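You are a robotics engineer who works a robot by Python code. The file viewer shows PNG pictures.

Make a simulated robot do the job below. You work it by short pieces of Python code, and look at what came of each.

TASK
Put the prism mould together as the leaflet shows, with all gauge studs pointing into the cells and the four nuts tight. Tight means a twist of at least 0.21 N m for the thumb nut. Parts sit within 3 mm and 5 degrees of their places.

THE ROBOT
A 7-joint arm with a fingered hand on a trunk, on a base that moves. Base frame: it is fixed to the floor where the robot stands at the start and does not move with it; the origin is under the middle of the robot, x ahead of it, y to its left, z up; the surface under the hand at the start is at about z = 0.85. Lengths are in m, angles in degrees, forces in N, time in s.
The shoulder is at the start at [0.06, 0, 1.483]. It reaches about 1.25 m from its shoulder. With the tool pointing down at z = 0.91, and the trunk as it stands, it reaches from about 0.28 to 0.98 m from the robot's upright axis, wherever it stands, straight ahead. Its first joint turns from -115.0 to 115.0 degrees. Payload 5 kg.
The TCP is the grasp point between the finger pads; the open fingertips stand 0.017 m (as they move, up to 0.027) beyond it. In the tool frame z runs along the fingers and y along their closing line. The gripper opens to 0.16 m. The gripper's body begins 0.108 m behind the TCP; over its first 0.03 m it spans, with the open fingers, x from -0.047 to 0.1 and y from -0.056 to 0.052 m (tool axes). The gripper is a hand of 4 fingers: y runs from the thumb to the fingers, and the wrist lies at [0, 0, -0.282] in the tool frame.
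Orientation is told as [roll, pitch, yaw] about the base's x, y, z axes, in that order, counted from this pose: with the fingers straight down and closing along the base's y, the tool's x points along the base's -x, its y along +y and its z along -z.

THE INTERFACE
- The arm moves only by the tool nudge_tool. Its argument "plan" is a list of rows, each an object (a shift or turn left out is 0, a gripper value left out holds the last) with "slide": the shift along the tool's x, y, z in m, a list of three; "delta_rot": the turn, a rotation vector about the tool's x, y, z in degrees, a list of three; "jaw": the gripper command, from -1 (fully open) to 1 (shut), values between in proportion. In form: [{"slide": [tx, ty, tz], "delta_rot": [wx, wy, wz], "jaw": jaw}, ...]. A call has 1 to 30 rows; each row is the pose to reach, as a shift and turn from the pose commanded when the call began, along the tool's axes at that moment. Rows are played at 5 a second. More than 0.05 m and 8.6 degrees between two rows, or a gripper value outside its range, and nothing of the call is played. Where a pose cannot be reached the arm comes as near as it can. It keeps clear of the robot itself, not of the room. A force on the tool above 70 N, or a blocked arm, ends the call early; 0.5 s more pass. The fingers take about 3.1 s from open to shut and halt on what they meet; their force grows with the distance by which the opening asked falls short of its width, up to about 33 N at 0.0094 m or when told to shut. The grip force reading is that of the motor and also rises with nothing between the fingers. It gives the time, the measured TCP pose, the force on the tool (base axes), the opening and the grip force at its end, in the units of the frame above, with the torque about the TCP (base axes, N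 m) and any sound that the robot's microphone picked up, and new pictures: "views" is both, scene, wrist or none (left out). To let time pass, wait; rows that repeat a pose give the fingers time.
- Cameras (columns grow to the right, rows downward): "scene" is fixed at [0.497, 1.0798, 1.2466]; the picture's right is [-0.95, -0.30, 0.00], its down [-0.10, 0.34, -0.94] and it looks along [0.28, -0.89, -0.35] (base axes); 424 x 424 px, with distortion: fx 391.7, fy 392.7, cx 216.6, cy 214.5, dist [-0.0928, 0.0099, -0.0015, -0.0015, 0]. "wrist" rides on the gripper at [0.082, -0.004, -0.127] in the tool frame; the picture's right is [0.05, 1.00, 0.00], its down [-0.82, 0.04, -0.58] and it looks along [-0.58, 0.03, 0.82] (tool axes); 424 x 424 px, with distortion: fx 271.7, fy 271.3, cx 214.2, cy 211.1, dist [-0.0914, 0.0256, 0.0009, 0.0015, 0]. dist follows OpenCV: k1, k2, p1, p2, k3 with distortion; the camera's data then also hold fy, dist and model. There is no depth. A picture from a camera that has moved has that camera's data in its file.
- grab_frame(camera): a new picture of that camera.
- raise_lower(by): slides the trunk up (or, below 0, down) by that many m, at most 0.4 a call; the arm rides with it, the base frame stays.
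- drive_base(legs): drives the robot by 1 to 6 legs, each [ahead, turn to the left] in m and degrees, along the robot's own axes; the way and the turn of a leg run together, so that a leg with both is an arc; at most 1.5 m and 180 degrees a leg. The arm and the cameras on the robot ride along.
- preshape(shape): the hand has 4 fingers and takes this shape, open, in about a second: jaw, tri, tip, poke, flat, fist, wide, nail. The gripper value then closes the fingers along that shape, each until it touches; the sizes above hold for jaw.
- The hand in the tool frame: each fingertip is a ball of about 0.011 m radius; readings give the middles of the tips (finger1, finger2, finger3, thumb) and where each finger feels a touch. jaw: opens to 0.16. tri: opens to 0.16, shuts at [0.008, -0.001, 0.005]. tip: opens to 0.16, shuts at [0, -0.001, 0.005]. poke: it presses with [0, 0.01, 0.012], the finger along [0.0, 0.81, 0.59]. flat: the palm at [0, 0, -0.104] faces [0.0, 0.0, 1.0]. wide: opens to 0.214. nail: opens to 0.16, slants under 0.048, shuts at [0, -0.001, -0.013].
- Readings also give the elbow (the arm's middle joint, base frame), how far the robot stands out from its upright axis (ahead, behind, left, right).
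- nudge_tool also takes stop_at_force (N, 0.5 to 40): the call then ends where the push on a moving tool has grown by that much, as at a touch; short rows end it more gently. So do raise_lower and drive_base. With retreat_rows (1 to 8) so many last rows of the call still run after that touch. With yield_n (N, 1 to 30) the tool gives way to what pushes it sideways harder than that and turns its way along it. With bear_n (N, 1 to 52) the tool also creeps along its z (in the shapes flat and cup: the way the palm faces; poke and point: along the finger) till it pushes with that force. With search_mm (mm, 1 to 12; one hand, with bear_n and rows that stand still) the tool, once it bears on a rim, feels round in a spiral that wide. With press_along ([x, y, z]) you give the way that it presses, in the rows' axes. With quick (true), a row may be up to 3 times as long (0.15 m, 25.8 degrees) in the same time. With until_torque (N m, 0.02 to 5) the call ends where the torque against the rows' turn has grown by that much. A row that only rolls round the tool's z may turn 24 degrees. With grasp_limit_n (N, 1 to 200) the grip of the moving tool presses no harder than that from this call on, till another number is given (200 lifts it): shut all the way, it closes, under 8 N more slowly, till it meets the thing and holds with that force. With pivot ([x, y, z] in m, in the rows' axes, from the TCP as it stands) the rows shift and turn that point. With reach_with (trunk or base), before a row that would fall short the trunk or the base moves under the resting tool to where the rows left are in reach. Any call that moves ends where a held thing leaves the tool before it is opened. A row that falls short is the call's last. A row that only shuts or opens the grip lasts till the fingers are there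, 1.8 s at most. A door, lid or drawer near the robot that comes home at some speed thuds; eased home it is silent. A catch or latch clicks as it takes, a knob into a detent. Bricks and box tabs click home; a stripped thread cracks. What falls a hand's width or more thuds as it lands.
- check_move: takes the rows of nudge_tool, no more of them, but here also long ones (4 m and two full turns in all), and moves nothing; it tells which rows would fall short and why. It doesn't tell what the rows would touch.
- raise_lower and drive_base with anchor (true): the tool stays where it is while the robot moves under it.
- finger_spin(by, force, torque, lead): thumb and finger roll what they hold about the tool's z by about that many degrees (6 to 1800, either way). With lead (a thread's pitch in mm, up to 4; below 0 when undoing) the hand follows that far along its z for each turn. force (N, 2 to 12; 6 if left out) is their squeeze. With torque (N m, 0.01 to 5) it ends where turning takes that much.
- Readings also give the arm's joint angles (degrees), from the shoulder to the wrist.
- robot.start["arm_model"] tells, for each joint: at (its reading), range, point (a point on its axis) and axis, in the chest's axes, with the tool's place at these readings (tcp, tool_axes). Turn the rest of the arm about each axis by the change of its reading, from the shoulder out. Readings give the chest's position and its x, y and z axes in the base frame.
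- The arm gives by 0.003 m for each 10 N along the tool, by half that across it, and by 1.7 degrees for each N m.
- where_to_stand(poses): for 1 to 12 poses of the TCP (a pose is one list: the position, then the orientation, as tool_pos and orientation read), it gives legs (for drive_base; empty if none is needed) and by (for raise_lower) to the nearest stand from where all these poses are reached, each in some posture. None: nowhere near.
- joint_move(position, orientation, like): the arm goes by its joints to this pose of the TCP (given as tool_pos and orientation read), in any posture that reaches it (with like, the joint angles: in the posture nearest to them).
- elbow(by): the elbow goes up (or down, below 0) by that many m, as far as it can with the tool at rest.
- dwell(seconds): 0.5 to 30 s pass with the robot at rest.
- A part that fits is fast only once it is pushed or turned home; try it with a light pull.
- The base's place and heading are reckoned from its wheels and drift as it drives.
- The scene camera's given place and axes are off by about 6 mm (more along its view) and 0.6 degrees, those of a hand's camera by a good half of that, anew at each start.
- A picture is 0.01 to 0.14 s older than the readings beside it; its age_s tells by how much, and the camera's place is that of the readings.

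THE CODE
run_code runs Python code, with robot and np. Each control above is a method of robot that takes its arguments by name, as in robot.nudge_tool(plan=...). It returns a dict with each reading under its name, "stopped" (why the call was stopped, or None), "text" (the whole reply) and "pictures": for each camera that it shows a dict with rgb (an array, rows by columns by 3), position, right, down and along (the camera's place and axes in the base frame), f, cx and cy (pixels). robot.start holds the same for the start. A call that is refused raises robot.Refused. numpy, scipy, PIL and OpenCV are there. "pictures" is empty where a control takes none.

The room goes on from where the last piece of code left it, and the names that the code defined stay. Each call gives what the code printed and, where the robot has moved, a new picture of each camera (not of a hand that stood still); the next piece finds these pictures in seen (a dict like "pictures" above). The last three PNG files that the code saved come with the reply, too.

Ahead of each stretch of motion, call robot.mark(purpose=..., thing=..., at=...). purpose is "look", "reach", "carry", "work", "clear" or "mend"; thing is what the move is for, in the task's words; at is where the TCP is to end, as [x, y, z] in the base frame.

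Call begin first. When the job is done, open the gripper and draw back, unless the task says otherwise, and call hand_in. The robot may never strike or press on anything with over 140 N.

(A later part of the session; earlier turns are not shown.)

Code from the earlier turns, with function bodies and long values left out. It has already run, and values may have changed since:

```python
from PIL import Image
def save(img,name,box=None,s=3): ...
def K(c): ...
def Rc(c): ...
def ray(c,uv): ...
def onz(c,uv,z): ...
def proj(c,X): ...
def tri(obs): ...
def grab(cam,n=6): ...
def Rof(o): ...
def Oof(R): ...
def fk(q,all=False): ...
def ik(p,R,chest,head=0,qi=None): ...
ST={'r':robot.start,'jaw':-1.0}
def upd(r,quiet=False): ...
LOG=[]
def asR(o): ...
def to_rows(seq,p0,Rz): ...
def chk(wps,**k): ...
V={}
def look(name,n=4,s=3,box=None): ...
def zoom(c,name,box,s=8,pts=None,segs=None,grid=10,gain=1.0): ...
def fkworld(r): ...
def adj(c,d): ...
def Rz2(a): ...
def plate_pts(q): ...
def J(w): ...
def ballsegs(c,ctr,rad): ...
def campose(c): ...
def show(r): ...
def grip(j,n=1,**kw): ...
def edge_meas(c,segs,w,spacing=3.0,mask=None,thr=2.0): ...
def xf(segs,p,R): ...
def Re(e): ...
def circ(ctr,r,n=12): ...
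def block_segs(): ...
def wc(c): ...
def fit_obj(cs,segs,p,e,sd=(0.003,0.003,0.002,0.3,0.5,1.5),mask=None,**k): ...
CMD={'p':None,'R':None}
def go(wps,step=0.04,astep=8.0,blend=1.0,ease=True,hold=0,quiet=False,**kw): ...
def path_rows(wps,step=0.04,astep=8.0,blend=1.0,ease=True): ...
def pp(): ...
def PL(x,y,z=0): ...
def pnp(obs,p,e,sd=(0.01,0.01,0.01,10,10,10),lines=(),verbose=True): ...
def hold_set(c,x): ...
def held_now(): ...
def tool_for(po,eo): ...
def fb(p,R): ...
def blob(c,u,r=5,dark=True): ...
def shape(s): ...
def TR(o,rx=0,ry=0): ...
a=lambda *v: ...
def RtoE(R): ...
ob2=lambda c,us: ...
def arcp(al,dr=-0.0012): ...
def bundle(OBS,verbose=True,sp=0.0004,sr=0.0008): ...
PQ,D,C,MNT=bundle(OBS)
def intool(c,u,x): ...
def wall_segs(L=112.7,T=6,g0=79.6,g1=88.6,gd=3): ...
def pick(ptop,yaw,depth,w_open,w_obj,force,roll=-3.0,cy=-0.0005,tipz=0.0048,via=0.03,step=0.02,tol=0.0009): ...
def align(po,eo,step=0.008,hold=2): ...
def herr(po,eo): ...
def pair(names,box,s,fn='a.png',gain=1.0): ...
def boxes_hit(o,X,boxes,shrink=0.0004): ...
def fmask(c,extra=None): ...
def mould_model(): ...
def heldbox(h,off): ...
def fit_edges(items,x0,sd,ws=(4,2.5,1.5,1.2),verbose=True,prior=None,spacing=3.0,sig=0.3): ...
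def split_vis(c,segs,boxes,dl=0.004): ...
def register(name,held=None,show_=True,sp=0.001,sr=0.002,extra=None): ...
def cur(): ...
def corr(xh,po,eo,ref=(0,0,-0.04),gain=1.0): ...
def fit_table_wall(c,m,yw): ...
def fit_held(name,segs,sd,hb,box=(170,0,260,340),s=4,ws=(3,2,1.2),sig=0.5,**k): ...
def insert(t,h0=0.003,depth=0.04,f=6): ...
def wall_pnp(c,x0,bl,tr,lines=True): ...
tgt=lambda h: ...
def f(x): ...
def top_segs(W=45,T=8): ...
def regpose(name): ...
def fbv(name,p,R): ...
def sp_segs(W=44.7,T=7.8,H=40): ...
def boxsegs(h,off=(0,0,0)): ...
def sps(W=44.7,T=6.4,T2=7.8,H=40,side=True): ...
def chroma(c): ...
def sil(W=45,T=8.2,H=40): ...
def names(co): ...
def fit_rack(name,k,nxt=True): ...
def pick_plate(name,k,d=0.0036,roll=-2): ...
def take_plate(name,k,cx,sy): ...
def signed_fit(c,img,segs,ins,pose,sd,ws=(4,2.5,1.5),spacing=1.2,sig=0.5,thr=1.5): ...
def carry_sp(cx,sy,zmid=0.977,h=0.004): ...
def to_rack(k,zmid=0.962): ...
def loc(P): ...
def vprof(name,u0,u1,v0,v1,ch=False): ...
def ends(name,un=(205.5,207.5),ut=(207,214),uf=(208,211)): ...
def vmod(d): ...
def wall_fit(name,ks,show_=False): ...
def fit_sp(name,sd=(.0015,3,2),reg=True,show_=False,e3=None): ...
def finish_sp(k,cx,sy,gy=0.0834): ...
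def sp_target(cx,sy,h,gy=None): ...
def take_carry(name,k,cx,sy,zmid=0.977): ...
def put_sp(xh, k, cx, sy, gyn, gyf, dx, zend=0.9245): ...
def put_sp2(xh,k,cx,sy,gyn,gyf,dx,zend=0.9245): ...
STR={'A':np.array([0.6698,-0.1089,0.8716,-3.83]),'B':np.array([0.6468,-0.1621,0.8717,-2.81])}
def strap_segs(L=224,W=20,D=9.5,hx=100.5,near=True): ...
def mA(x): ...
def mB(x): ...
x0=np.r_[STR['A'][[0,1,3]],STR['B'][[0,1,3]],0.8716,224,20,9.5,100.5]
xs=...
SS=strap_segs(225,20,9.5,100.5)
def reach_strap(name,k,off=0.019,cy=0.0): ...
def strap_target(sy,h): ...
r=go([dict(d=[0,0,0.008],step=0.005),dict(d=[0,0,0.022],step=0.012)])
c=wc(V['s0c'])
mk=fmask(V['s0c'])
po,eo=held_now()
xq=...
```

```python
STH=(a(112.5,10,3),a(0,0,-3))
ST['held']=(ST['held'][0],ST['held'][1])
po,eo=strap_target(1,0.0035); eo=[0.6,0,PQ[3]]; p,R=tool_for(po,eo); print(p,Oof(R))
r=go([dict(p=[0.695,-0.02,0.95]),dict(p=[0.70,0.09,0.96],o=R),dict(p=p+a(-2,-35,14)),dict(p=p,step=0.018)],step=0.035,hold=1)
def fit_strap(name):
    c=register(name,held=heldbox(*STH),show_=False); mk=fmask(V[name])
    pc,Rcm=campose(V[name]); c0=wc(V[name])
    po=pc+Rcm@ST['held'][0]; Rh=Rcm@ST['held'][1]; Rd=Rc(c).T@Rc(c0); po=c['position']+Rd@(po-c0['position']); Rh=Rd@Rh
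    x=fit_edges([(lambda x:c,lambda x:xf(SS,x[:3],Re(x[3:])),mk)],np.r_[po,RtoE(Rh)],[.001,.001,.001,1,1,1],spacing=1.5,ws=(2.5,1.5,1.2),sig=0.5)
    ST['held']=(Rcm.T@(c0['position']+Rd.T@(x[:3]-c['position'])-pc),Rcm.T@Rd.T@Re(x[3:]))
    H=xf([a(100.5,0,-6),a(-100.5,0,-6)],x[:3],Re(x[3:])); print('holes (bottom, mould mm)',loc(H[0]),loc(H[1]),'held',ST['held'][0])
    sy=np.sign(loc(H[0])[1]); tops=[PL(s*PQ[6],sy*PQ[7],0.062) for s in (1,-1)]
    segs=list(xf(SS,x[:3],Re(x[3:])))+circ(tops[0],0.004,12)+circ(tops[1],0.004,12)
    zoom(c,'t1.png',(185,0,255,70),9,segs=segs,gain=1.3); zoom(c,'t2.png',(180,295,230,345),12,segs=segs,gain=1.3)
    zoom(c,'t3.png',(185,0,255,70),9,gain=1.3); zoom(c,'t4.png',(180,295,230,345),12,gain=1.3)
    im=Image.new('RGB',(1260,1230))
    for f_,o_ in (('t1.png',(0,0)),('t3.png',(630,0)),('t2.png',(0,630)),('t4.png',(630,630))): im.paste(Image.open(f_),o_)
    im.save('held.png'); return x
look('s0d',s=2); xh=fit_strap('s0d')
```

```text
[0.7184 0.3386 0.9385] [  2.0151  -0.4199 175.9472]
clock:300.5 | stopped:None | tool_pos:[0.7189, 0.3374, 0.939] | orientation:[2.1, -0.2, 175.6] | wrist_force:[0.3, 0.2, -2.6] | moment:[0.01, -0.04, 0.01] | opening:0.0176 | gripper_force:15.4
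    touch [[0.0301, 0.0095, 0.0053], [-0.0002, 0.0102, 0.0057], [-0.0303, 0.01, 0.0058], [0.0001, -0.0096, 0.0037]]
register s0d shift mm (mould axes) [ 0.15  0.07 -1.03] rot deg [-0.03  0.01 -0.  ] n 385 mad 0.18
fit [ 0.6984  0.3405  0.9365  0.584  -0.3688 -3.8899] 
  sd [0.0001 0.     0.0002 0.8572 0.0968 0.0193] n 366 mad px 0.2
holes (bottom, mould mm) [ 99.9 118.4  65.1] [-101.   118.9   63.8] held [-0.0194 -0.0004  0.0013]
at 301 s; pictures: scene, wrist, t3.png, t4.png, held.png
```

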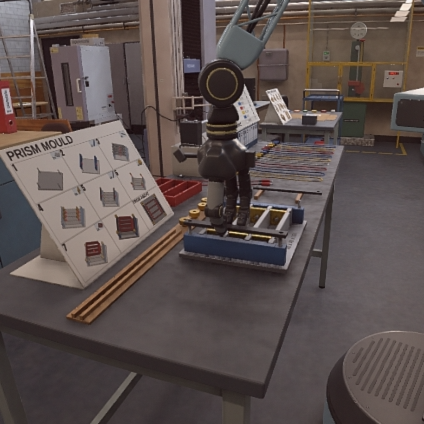

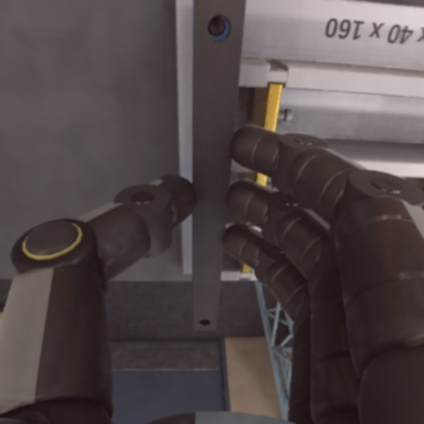

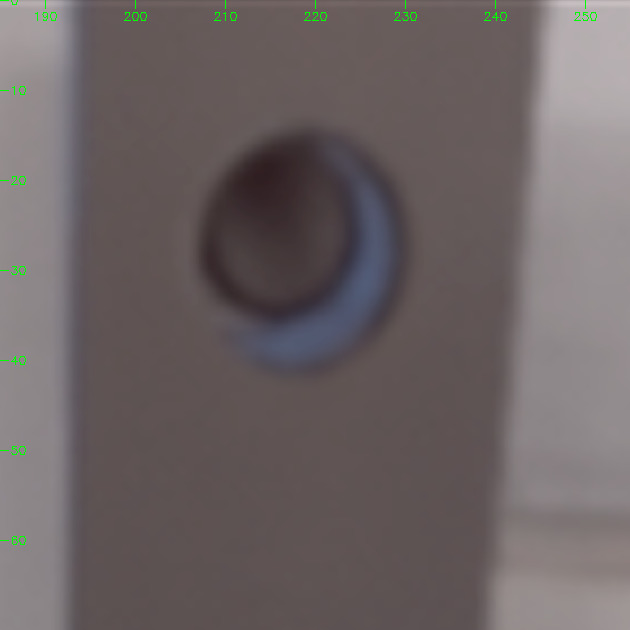

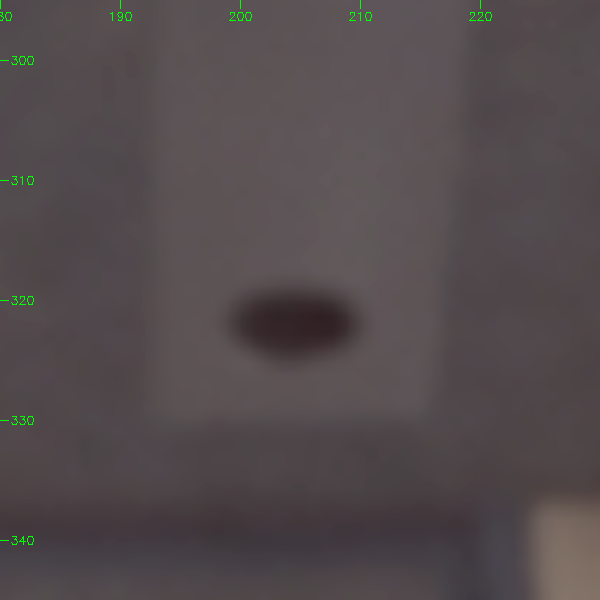

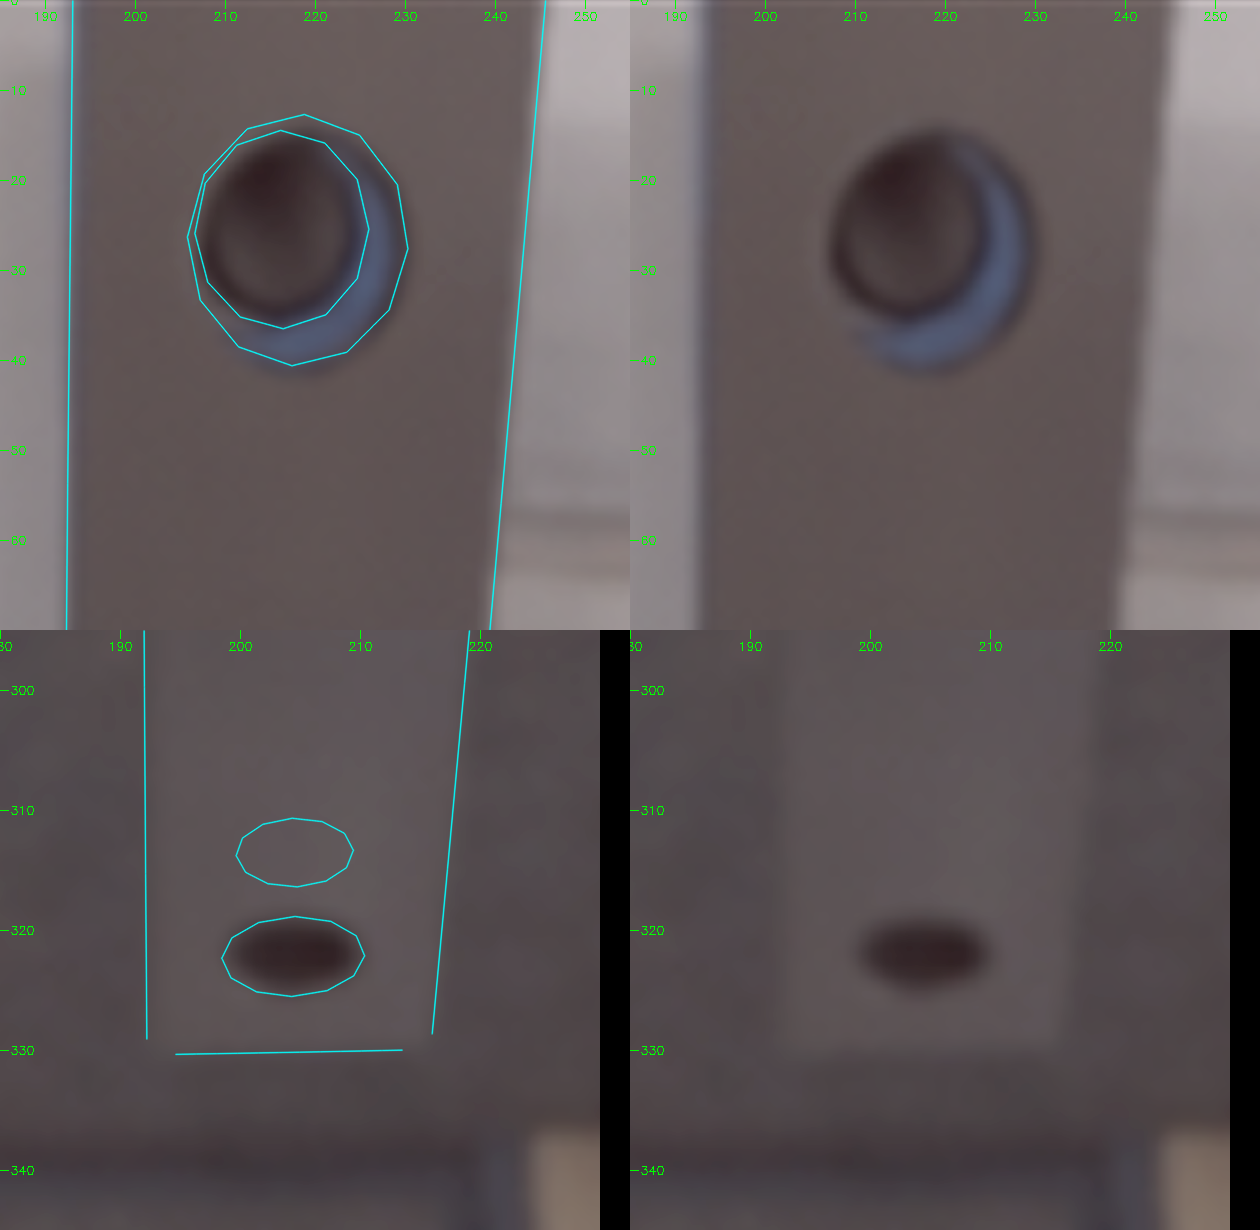

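```python
po=PL(0.0003,PQ[7]+0.0004,0.0695); t=corr(xh,po,[0.584,0,PQ[3]],ref=(0,0,-0.006))
r=go([dict(p=t['p'],o=t['o'],n=2),dict(d=a(0,0,-6),step=0.002),dict(p=np.r_[t['p'][:2],0.9245],step=0.004)],stop_at_force=4)
look('s0e',s=2)
```

```text
correction mm [ 0.8  0.4 -0.9] deg [0.02 0.37 0.14]
clock:302.5 | stopped:None | tool_pos:[0.7179, 0.3391, 0.9238] | orientation:[2.2, -0.4, 175.7] | wrist_force:[0.6, 0.1, -2.9] | moment:[-0.01, -0.03, 0.02] | opening:0.0177 | gripper_force:15.4
    touch [[0.0299, 0.009, 0.0055], [0.0006, 0.01, 0.0063], [-0.0303, 0.0104, 0.0065], [-0.0004, -0.0102, 0.0044]]
at 303 s; pictures: scene, wrist, s0e.png
```

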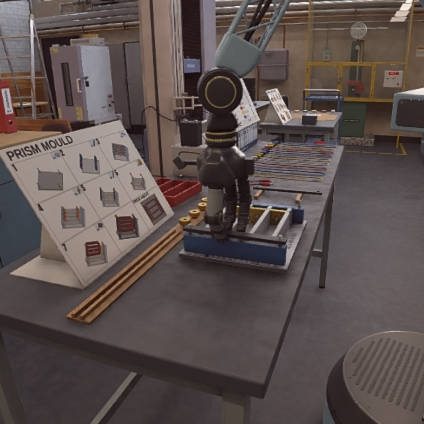

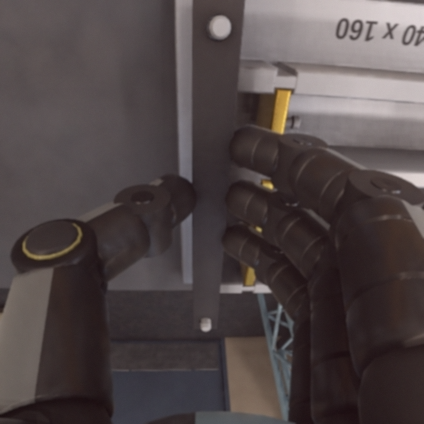

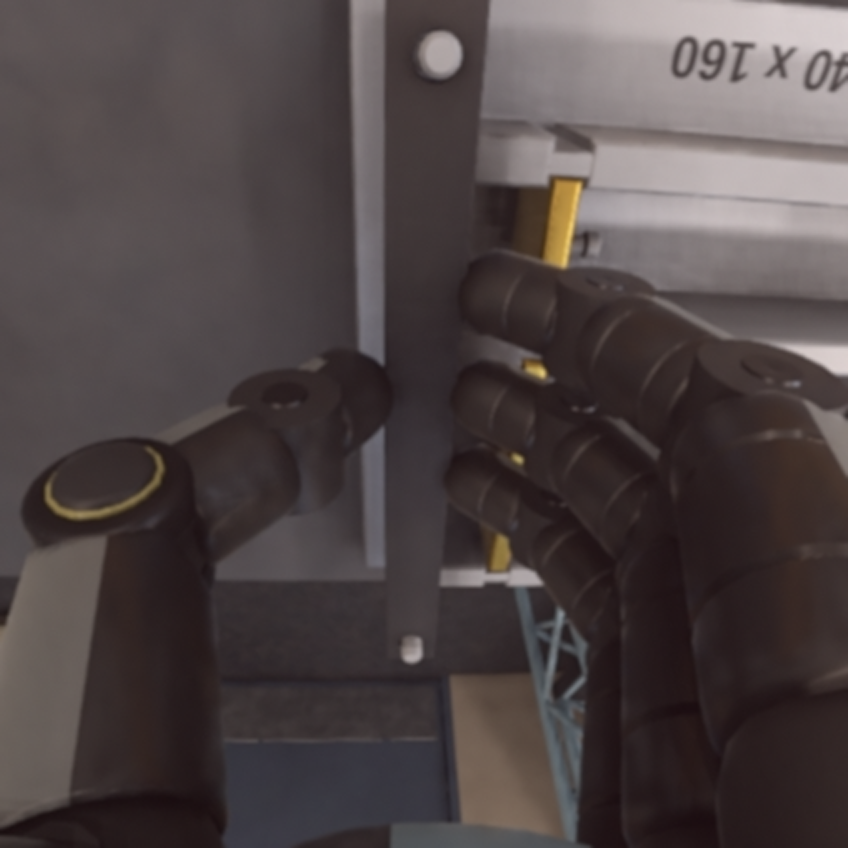

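```python
robot.mark(purpose='clear',thing='strap 1',at=(CMD['p']+[0,0,0.02]).tolist())
r=go([dict(d=[0,0,0],jaw=J(0.028),n=1)],hold=1)
look('s0f',s=1); c=register('s0f',show_=False)
zoom(c,'a.png',(130,0,360,350),3,segs=xf(SS,PL(0,PQ[7],0.046),Rz2(PQ[3])),gain=1.3)
x=fit_edges([(lambda x:c,lambda x:xf(SS,x[:3],Re(x[3:])),fmask(V['s0f']))],np.r_[PL(0,PQ[7],0.046),0,0,PQ[3]],[.001,.001,.003,1,1,1],spacing=1.5,ws=(2.5,1.5,1.2),sig=0.5); print(loc(x[:3]))
if abs(loc(x[:3])[2]-46)<2.5:
    robot.mark(purpose='reach',thing='strap 2',at=[0.667,-0.162,0.875])
    Rt=TR([0,0,STR['B'][3]-180],-1.5); pa=CMD['p'].copy(); ph=np.r_[STR['B'][:2]+[0.019,-0.001],0.897]
    r=go([dict(p=pa+a(-1,-8,24),step=0.016),dict(p=[0.69,0.05,0.95],o=Rt,step=0.04),dict(p=ph+a(3,35,22),step=0.04),dict(p=ph,step=0.025)],hold=1)
    look('s1a',s=1); c=wc(V['s1a']); mk=fmask(V['s1a'])
    xq=fit_edges([(lambda x:c,lambda x:xf(SS,x[:3],Rz2(x[3])),mk)],STR['B'],[.002,.002,.001,1],spacing=1.5,ws=(3.5,2.5,1.5,1.2))
    zoom(c,'b.png',(130,0,360,330),3,segs=xf(SS,xq[:3],Rz2(xq[3])),gain=1.5)
```

```text
clock:304.1 | stopped:None | tool_pos:[0.7186, 0.3385, 0.925] | orientation:[2.2, -0.5, 175.7] | wrist_force:[0.3, -0.5, -0.4] | moment:[0.02, -0.02, -0.02] | opening:0.0287 | gripper_force:0.1
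    mean force [-0.07, 0.18, -0.8]
register s0f shift mm (mould axes) [-0.76 -0.68  0.52] rot deg [ 0.11 -0.04 -0.03] n 471 mad 0.47
fit [ 0.6992  0.3411  0.915   0.0021  0.6219 -3.8334] 
  sd [0.0001 0.     0.0002 0.961  0.1185 0.0189] n 321 mad px 0.14
[  0.1 119.2  48.9]
at 304 s; pictures: scene, wrist, s0f.png, a.png
```

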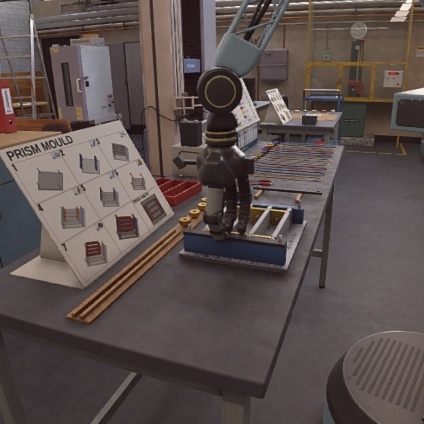

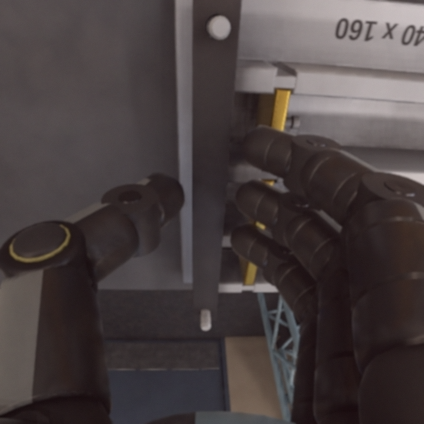

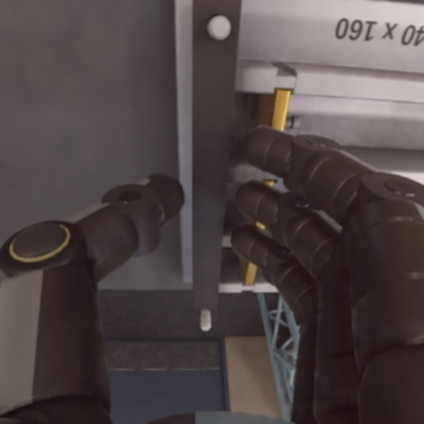

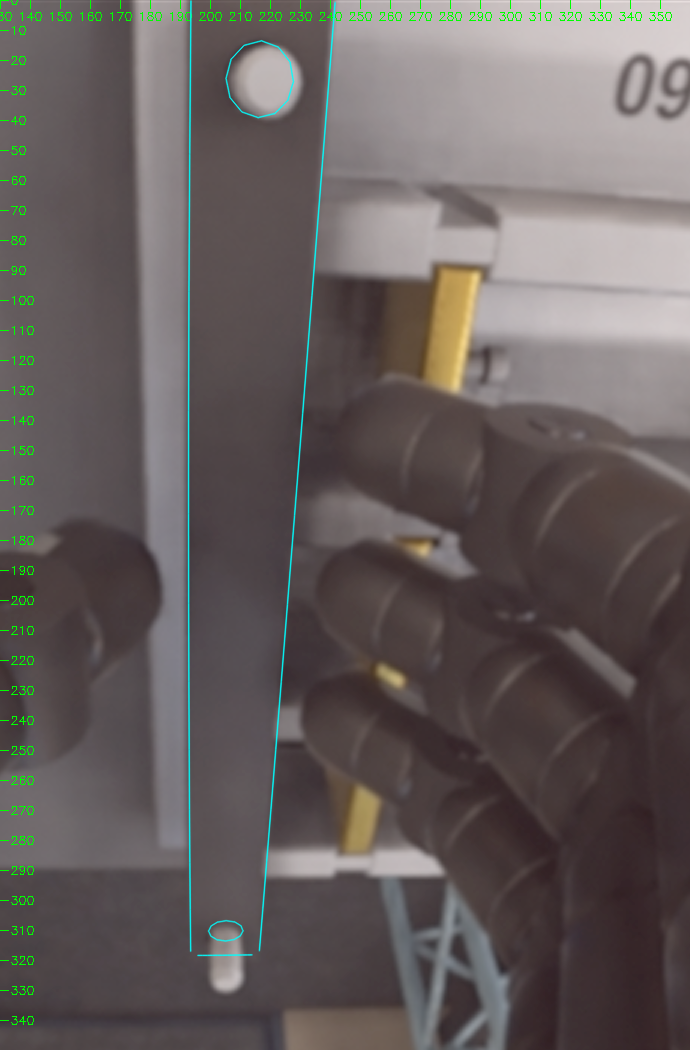

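```python
sc=dict(C['S']); sc['rgb']=grab('scene',12)['rgb']
zoom(sc,'sc.png',(175,215,300,275),10,gain=1.4)
zoom(sc,'sc2.png',(175,215,300,275),10,gain=1.4,segs=xf(boxsegs(*STH),PL(0,PQ[7],0.046),Rz2(PQ[3])))
```

```text
at 304 s; pictures: sc.png, sc2.png
```

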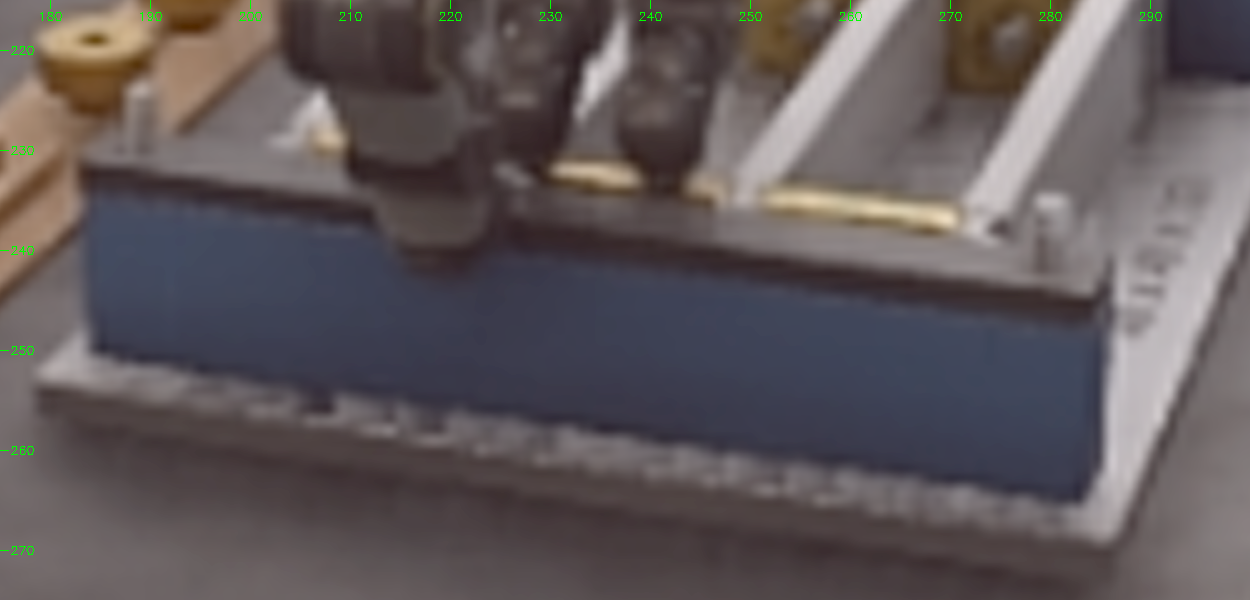

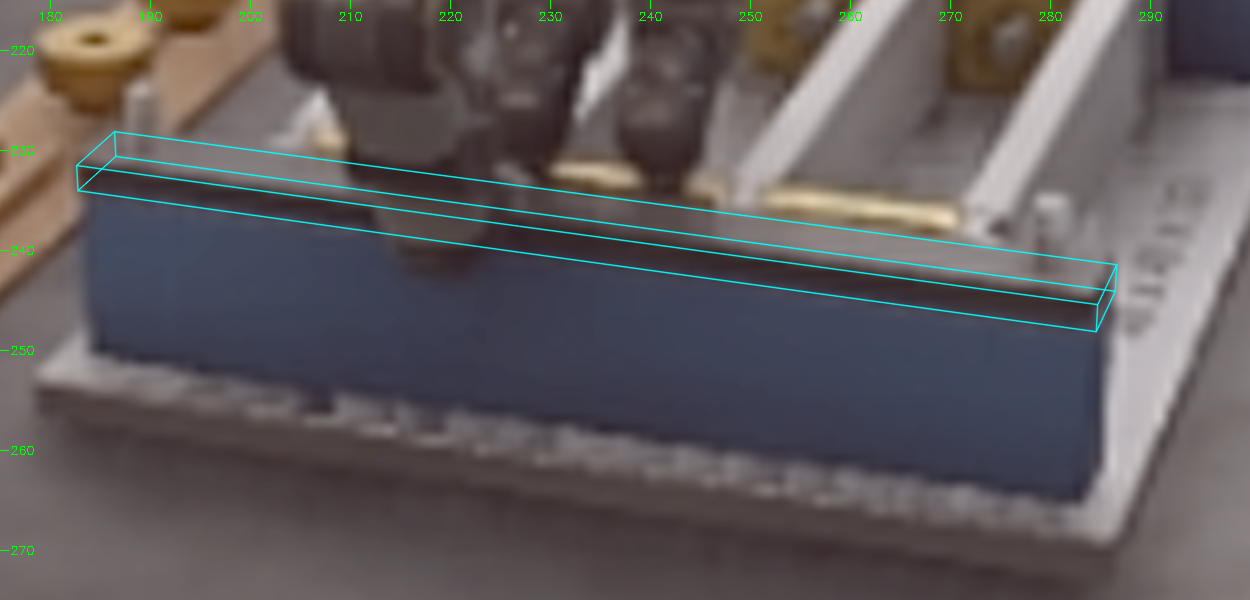

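```python
STRAPS={1:(PL(0,PQ[7],0.046),Rz2(PQ[3]))}
_mm=mould_model
def mould_model():
    S,Bx=_mm()
    for k,(ctr,Rw) in STRAPS.items():
        Bx.append((ctr-[0,0,0.003],Rw,(0.1125,0.0101,0.003))); S+=list(xf(SS[:4],ctr+[0,0,0.0001],Rw))
    return S,Bx
robot.mark(purpose='reach',thing='strap 2',at=[0.667,-0.162,0.875])
Rt=TR([0,0,STR['B'][3]-180],-1.5); pa=CMD['p'].copy(); ph=np.r_[STR['B'][:2]+[0.019,-0.001],0.897]
r=go([dict(p=pa+a(-1,-8,24),step=0.016),dict(p=[0.69,0.05,0.95],o=Rt,step=0.04),dict(p=ph+a(3,35,22),step=0.04),dict(p=ph,step=0.025)],hold=1)
look('s1a',s=1); c=wc(V['s1a']); mk=fmask(V['s1a'])
xq=fit_edges([(lambda x:c,lambda x:xf(SS,x[:3],Rz2(x[3])),mk)],STR['B'],[.002,.002,.001,1],spacing=1.5,ws=(3.5,2.5,1.5,1.2))
zoom(c,'b.png',(130,0,360,330),3,segs=xf(SS,xq[:3],Rz2(xq[3])),gain=1.5)
```

```text
clock:307.8 | stopped:None | tool_pos:[0.6649, -0.1621, 0.8985] | orientation:[1.7, -0.3, 177.0] | wrist_force:[-0.3, 0.4, 0.7] | moment:[-0.01, 0.01, 0.04] | opening:0.0292 | gripper_force:0.1
fit [ 0.6467 -0.16    0.8721 -2.6692] 
  sd [0.     0.     0.0001 0.0128] n 315 mad px 0.24
at 308 s; pictures: scene, wrist, s1a.png, b.png
```

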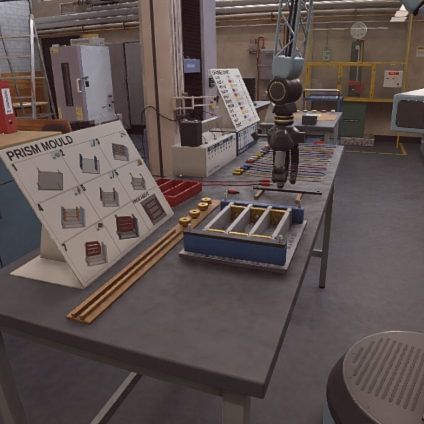

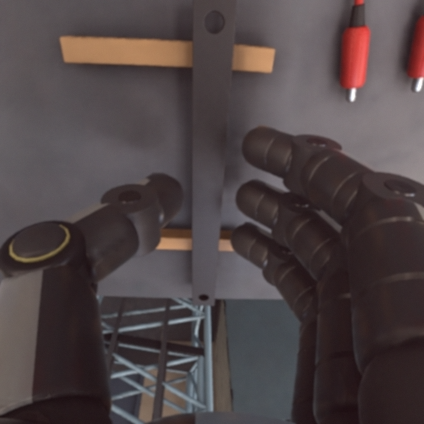

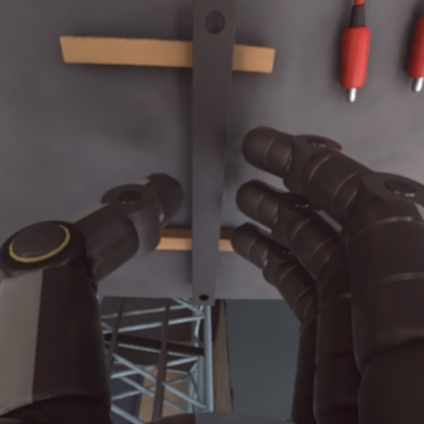

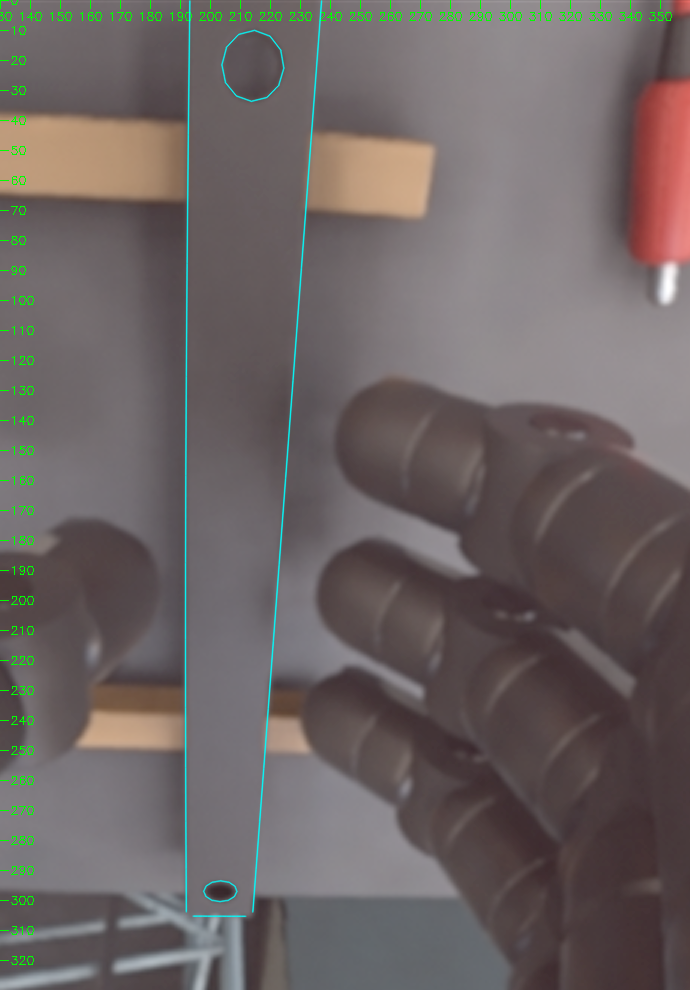

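```python
STR['B']=xq.copy()
e=reach_strap('s1a','B',cy=0.0)
if np.abs(e).max()<0.0018:
    r=grip(1.0,2,grasp_limit_n=15)
    robot.mark(purpose='carry',thing='strap 2',at=PL(0.02,-0.1186,0.057).tolist())
    po,eo=strap_target(-1,0.004); eo=[0.6,0,PQ[3]]; p,R=tool_for(po,eo)
    r=go([dict(d=[0,0,0.008],step=0.005),dict(d=[0,0.003,0.02],step=0.012),dict(p=[0.685,-0.03,0.943],o=R),dict(p=p+a(-2,-35,10)),dict(p=p,step=0.018)],step=0.033,hold=1)
    look('s1d',s=2); xh=fit_strap('s1d')
```

```text
grasp error (tool, mm) [-3.  -0.8  0.6] [  1.42   0.26 177.44] [-0.5, 0.1, 0.4] None [[0.0292, 0.024, 0.0057], [-0.0006, 0.0234, 0.0059], [-0.0298, 0.0245, 0.005], [-0.0001, -0.0255, 0.0039]]
at 309 s; pictures: scene, wrist
```

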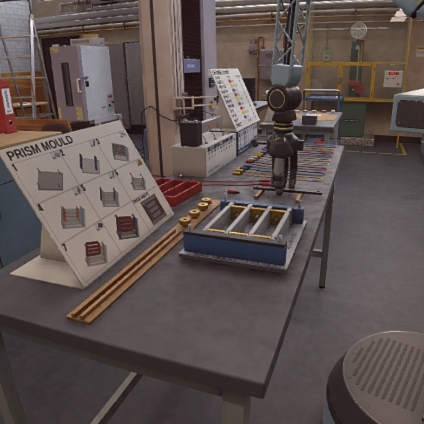

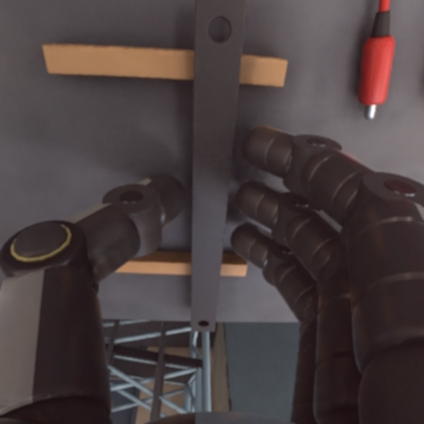

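```python
r=grip(1.0,2,grasp_limit_n=15)
look('s1c',s=1); c=wc(V['s1c']); mk=fmask(V['s1c'])
xq=fit_edges([(lambda x:c,lambda x:xf(SS,x[:3],Rz2(x[3])),mk)],STR['B'],[.002,.002,.001,1],spacing=1.5,ws=(3.5,2.5,1.5,1.2))
hold_set(V['s1c'],np.r_[xq[:3],0,0,xq[3]]); print(ST['held'][0])
robot.mark(purpose='carry',thing='strap 2',at=PL(0.02,-0.1186,0.057).tolist())
po,eo=strap_target(-1,0.0035); p,R=tool_for(po,eo)
r=go([dict(d=[0,0,0.008],step=0.005),dict(d=[0,0.003,0.02],step=0.012),dict(p=[0.685,-0.03,0.943],o=R),dict(p=p+a(-2,-35,10)),dict(p=p,step=0.018)],step=0.033,hold=1)
look('s1d',s=2); xh=fit_strap('s1d')
```

```text
clock:310.4 | stopped:None | tool_pos:[0.669, -0.1615, 0.8752] | orientation:[1.4, 0.3, 177.5] | wrist_force:[-0.7, 0.2, 0.0] | moment:[-0.02, -0.03, 0.02] | opening:0.0171 | gripper_force:14.9
    mean force [0.12, -0.19, 0.43]
    touch [[0.0303, 0.0088, 0.006], [0.0002, 0.0094, 0.0058], [-0.03, 0.0099, 0.0054], [0.0002, -0.0102, 0.0052]]
fit [ 0.648  -0.1598  0.8734 -2.6908] 
  sd [0.     0.     0.0001 0.0099] n 376 mad px 0.2
[-0.0201 -0.0007  0.0021]
clock:313.7 | stopped:None | tool_pos:[0.7028, 0.1014, 0.9396] | orientation:[1.6, 0.4, 176.1] | wrist_force:[1.2, 0.5, -2.1] | moment:[-0.03, -0.01, -0.03] | opening:0.0163 | gripper_force:14.7
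    touch [[0.0296, 0.0087, 0.006], [0.0003, 0.0095, 0.0065], [-0.0303, 0.0085, 0.0062], [-0.0005, -0.0111, 0.005]]
register s1d shift mm (mould axes) [-2.04 -0.86 -0.52] rot deg [0.07 0.01 0.03] n 452 mad 0.41
fit [ 0.6816  0.1039  0.9369 -0.0259 -0.4944 -3.8958] 
  sd [0.0001 0.     0.0002 0.8809 0.0984 0.0167] n 377 mad px 0.25
holes (bottom, mould mm) [  98.6 -118.9   65.7] [-102.4 -118.3   64. ] held [-0.0198 -0.001   0.0024]
at 314 s; pictures: scene, wrist, t3.png, t4.png, held.png
```

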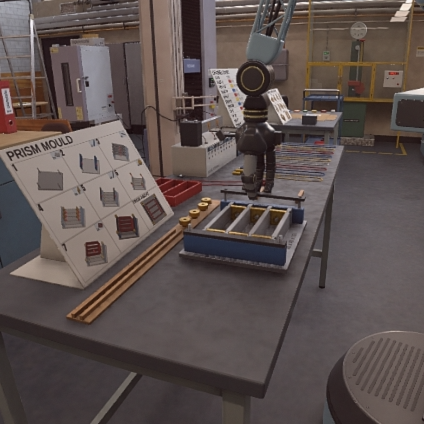

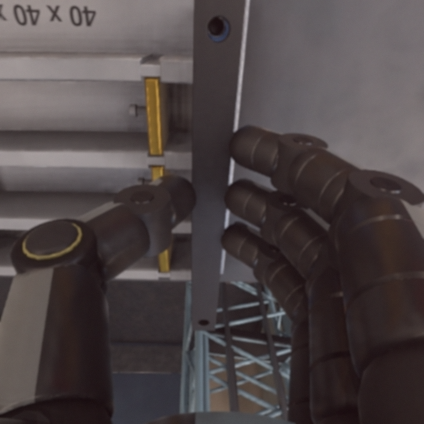

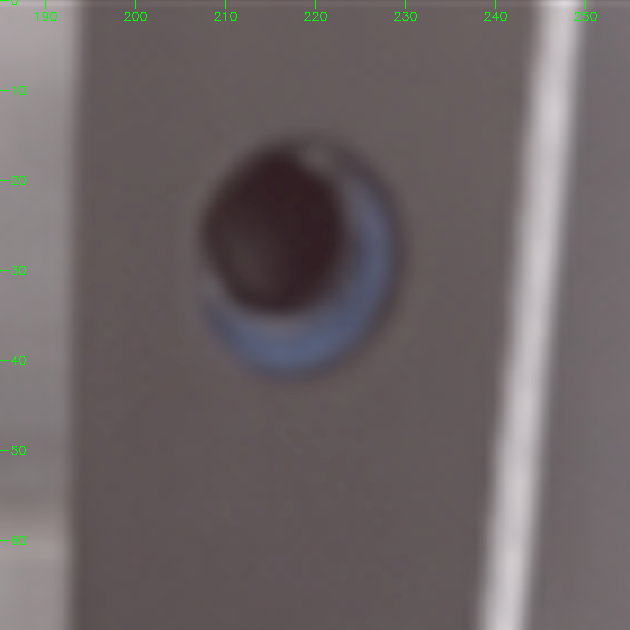

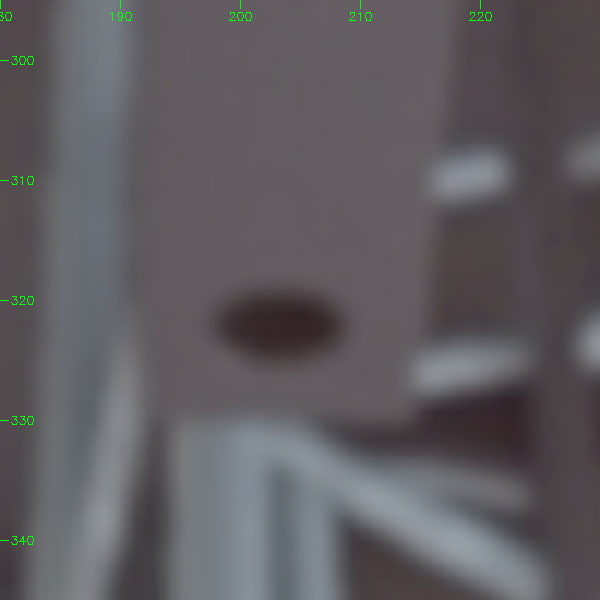

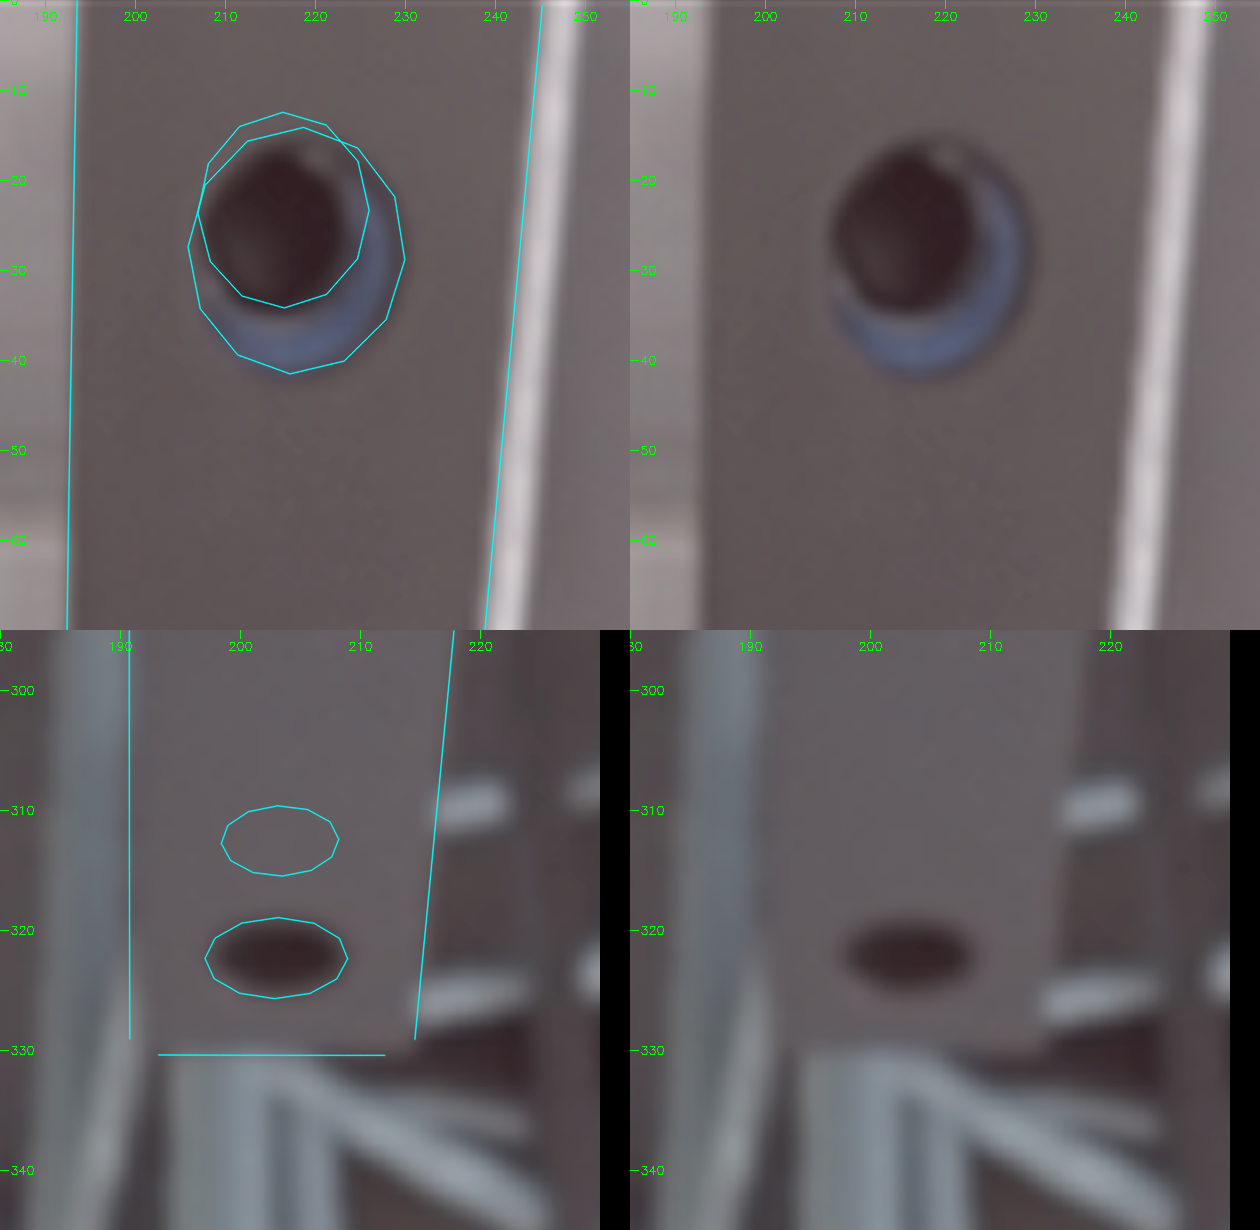

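```python
po=PL(-0.0008,-PQ[7]+0.0004,0.0698); t=corr(xh,po,[0,0,PQ[3]],ref=(0,0,-0.006))
r=go([dict(p=t['p'],o=t['o'],n=2),dict(d=a(0,0,-6),step=0.002),dict(p=np.r_[t['p'][:2],0.9242],step=0.004)],stop_at_force=4)
look('s1e',s=2)
```

```text
correction mm [ 1.1  0.4 -1. ] deg [0.06 0.49 0.15]
clock:316.0 | stopped:None | tool_pos:[0.7039, 0.1019, 0.9254] | orientation:[1.3, -0.2, 176.2] | wrist_force:[0.6, -0.2, -2.4] | moment:[-0.02, -0.04, 0.02] | opening:0.0163 | gripper_force:15.5
    touch [[0.0305, 0.0086, 0.0058], [0.0, 0.0092, 0.0059], [-0.0302, 0.0088, 0.0064], [0.0004, -0.0109, 0.0048]]
at 316 s; pictures: scene, wrist, s1e.png
```

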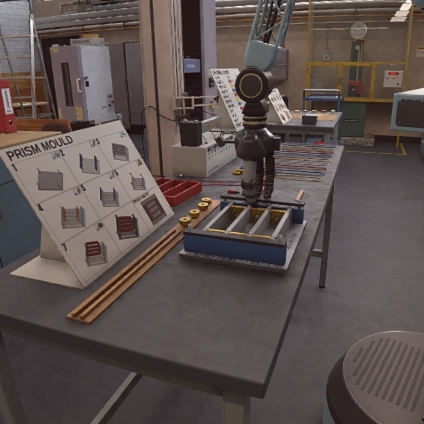

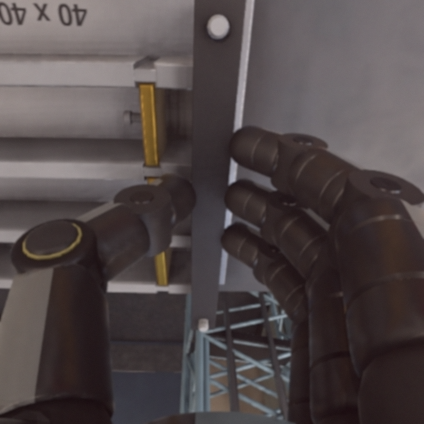

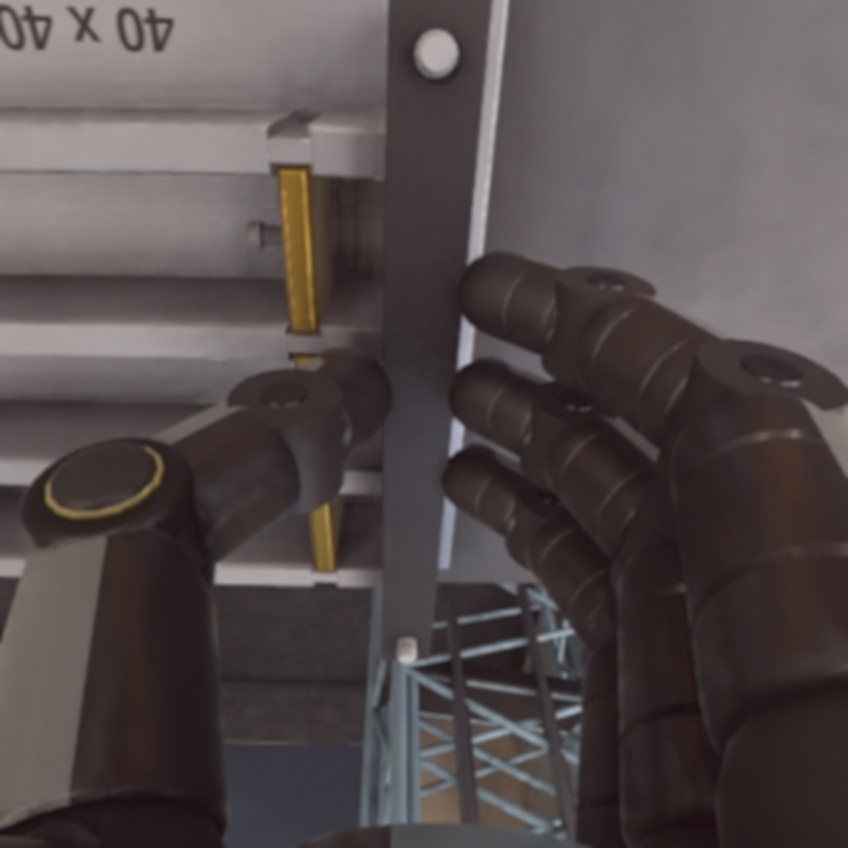

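```python
robot.mark(purpose='clear',thing='strap 2',at=(CMD['p']+[0,0,0.02]).tolist())
r=go([dict(d=[0,0,0],jaw=J(0.036),n=1)],hold=1)
STRAPS[-1]=(PL(0,-PQ[7],0.046),Rz2(PQ[3]))
look('s1f',s=1); c=register('s1f',show_=False)
sc=dict(C['S']); sc['rgb']=grab('scene',12)['rgb']
zoom(sc,'sc.png',(170,175,310,235),9,gain=1.4,segs=xf(boxsegs(*STH),*STRAPS[-1]))
zoom(wc(V['p0b']),'a.png',(170,235,240,390),8,gain=1.1)
zoom(V['seat3']['reg'],'b.png',(235,80,315,130),14,gain=1.0)
seen_=set()
for r_ in LOG:
    if r_.get('shape')=='tip':
        k_=round(r_['opening'],2)
        if k_ not in seen_: seen_.add(k_); print(r_['opening'],r_['fingertips'])
print({k:D[k] for k in ('n1','n2','n3','n4')})
```

```text
clock:317.6 | stopped:None | tool_pos:[0.7043, 0.1022, 0.925] | orientation:[1.3, -0.3, 176.2] | wrist_force:[0.1, 0.5, 0.1] | moment:[0.01, 0.0, 0.03] | opening:0.0356 | gripper_force:0.1
    mean force [0.1, 0.06, -0.61]
register s1f shift mm (mould axes) [-1.52 -2.34 -1.64] rot deg [0.12 0.07 0.08] n 699 mad 0.33
0.0609 [[0.0301, 0.1228, -0.0133], [-0.0003, 0.0365, 0.0055], [-0.0303, 0.1224, -0.0132], [0.0001, -0.0457, 0.0039]]
0.0482 [[0.0296, 0.1233, -0.0135], [-0.0006, 0.0351, 0.0053], [-0.03, 0.1248, -0.0148], [-0.0005, -0.0366, 0.004]]
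0.0357 [[0.0298, 0.0965, 0.0043], [0.0005, 0.0272, 0.0065], [-0.0304, 0.1001, 0.0035], [0.0004, -0.0308, 0.0044]]
0.0299 [[0.0292, 0.1241, -0.0141], [-0.0002, 0.0237, 0.0055], [-0.0303, 0.12, -0.0101], [0.0003, -0.0275, 0.0036]]
0.0168 [[0.03, 0.0937, 0.0047], [0.0003, 0.0177, 0.0056], [-0.0295, 0.0953, 0.0042], [-0.0002, -0.0199, 0.004]]
{'n1': array([0.8711, 0.1847, 0.8757]), 'n2': array([0.8662, 0.123 , 0.8766]), 'n3': array([0.8624, 0.0606, 0.8763]), 'n4': array([0.8683, 0.0136, 0.8761])}
at 318 s; pictures: scene, wrist, sc.png, a.png, b.png
```

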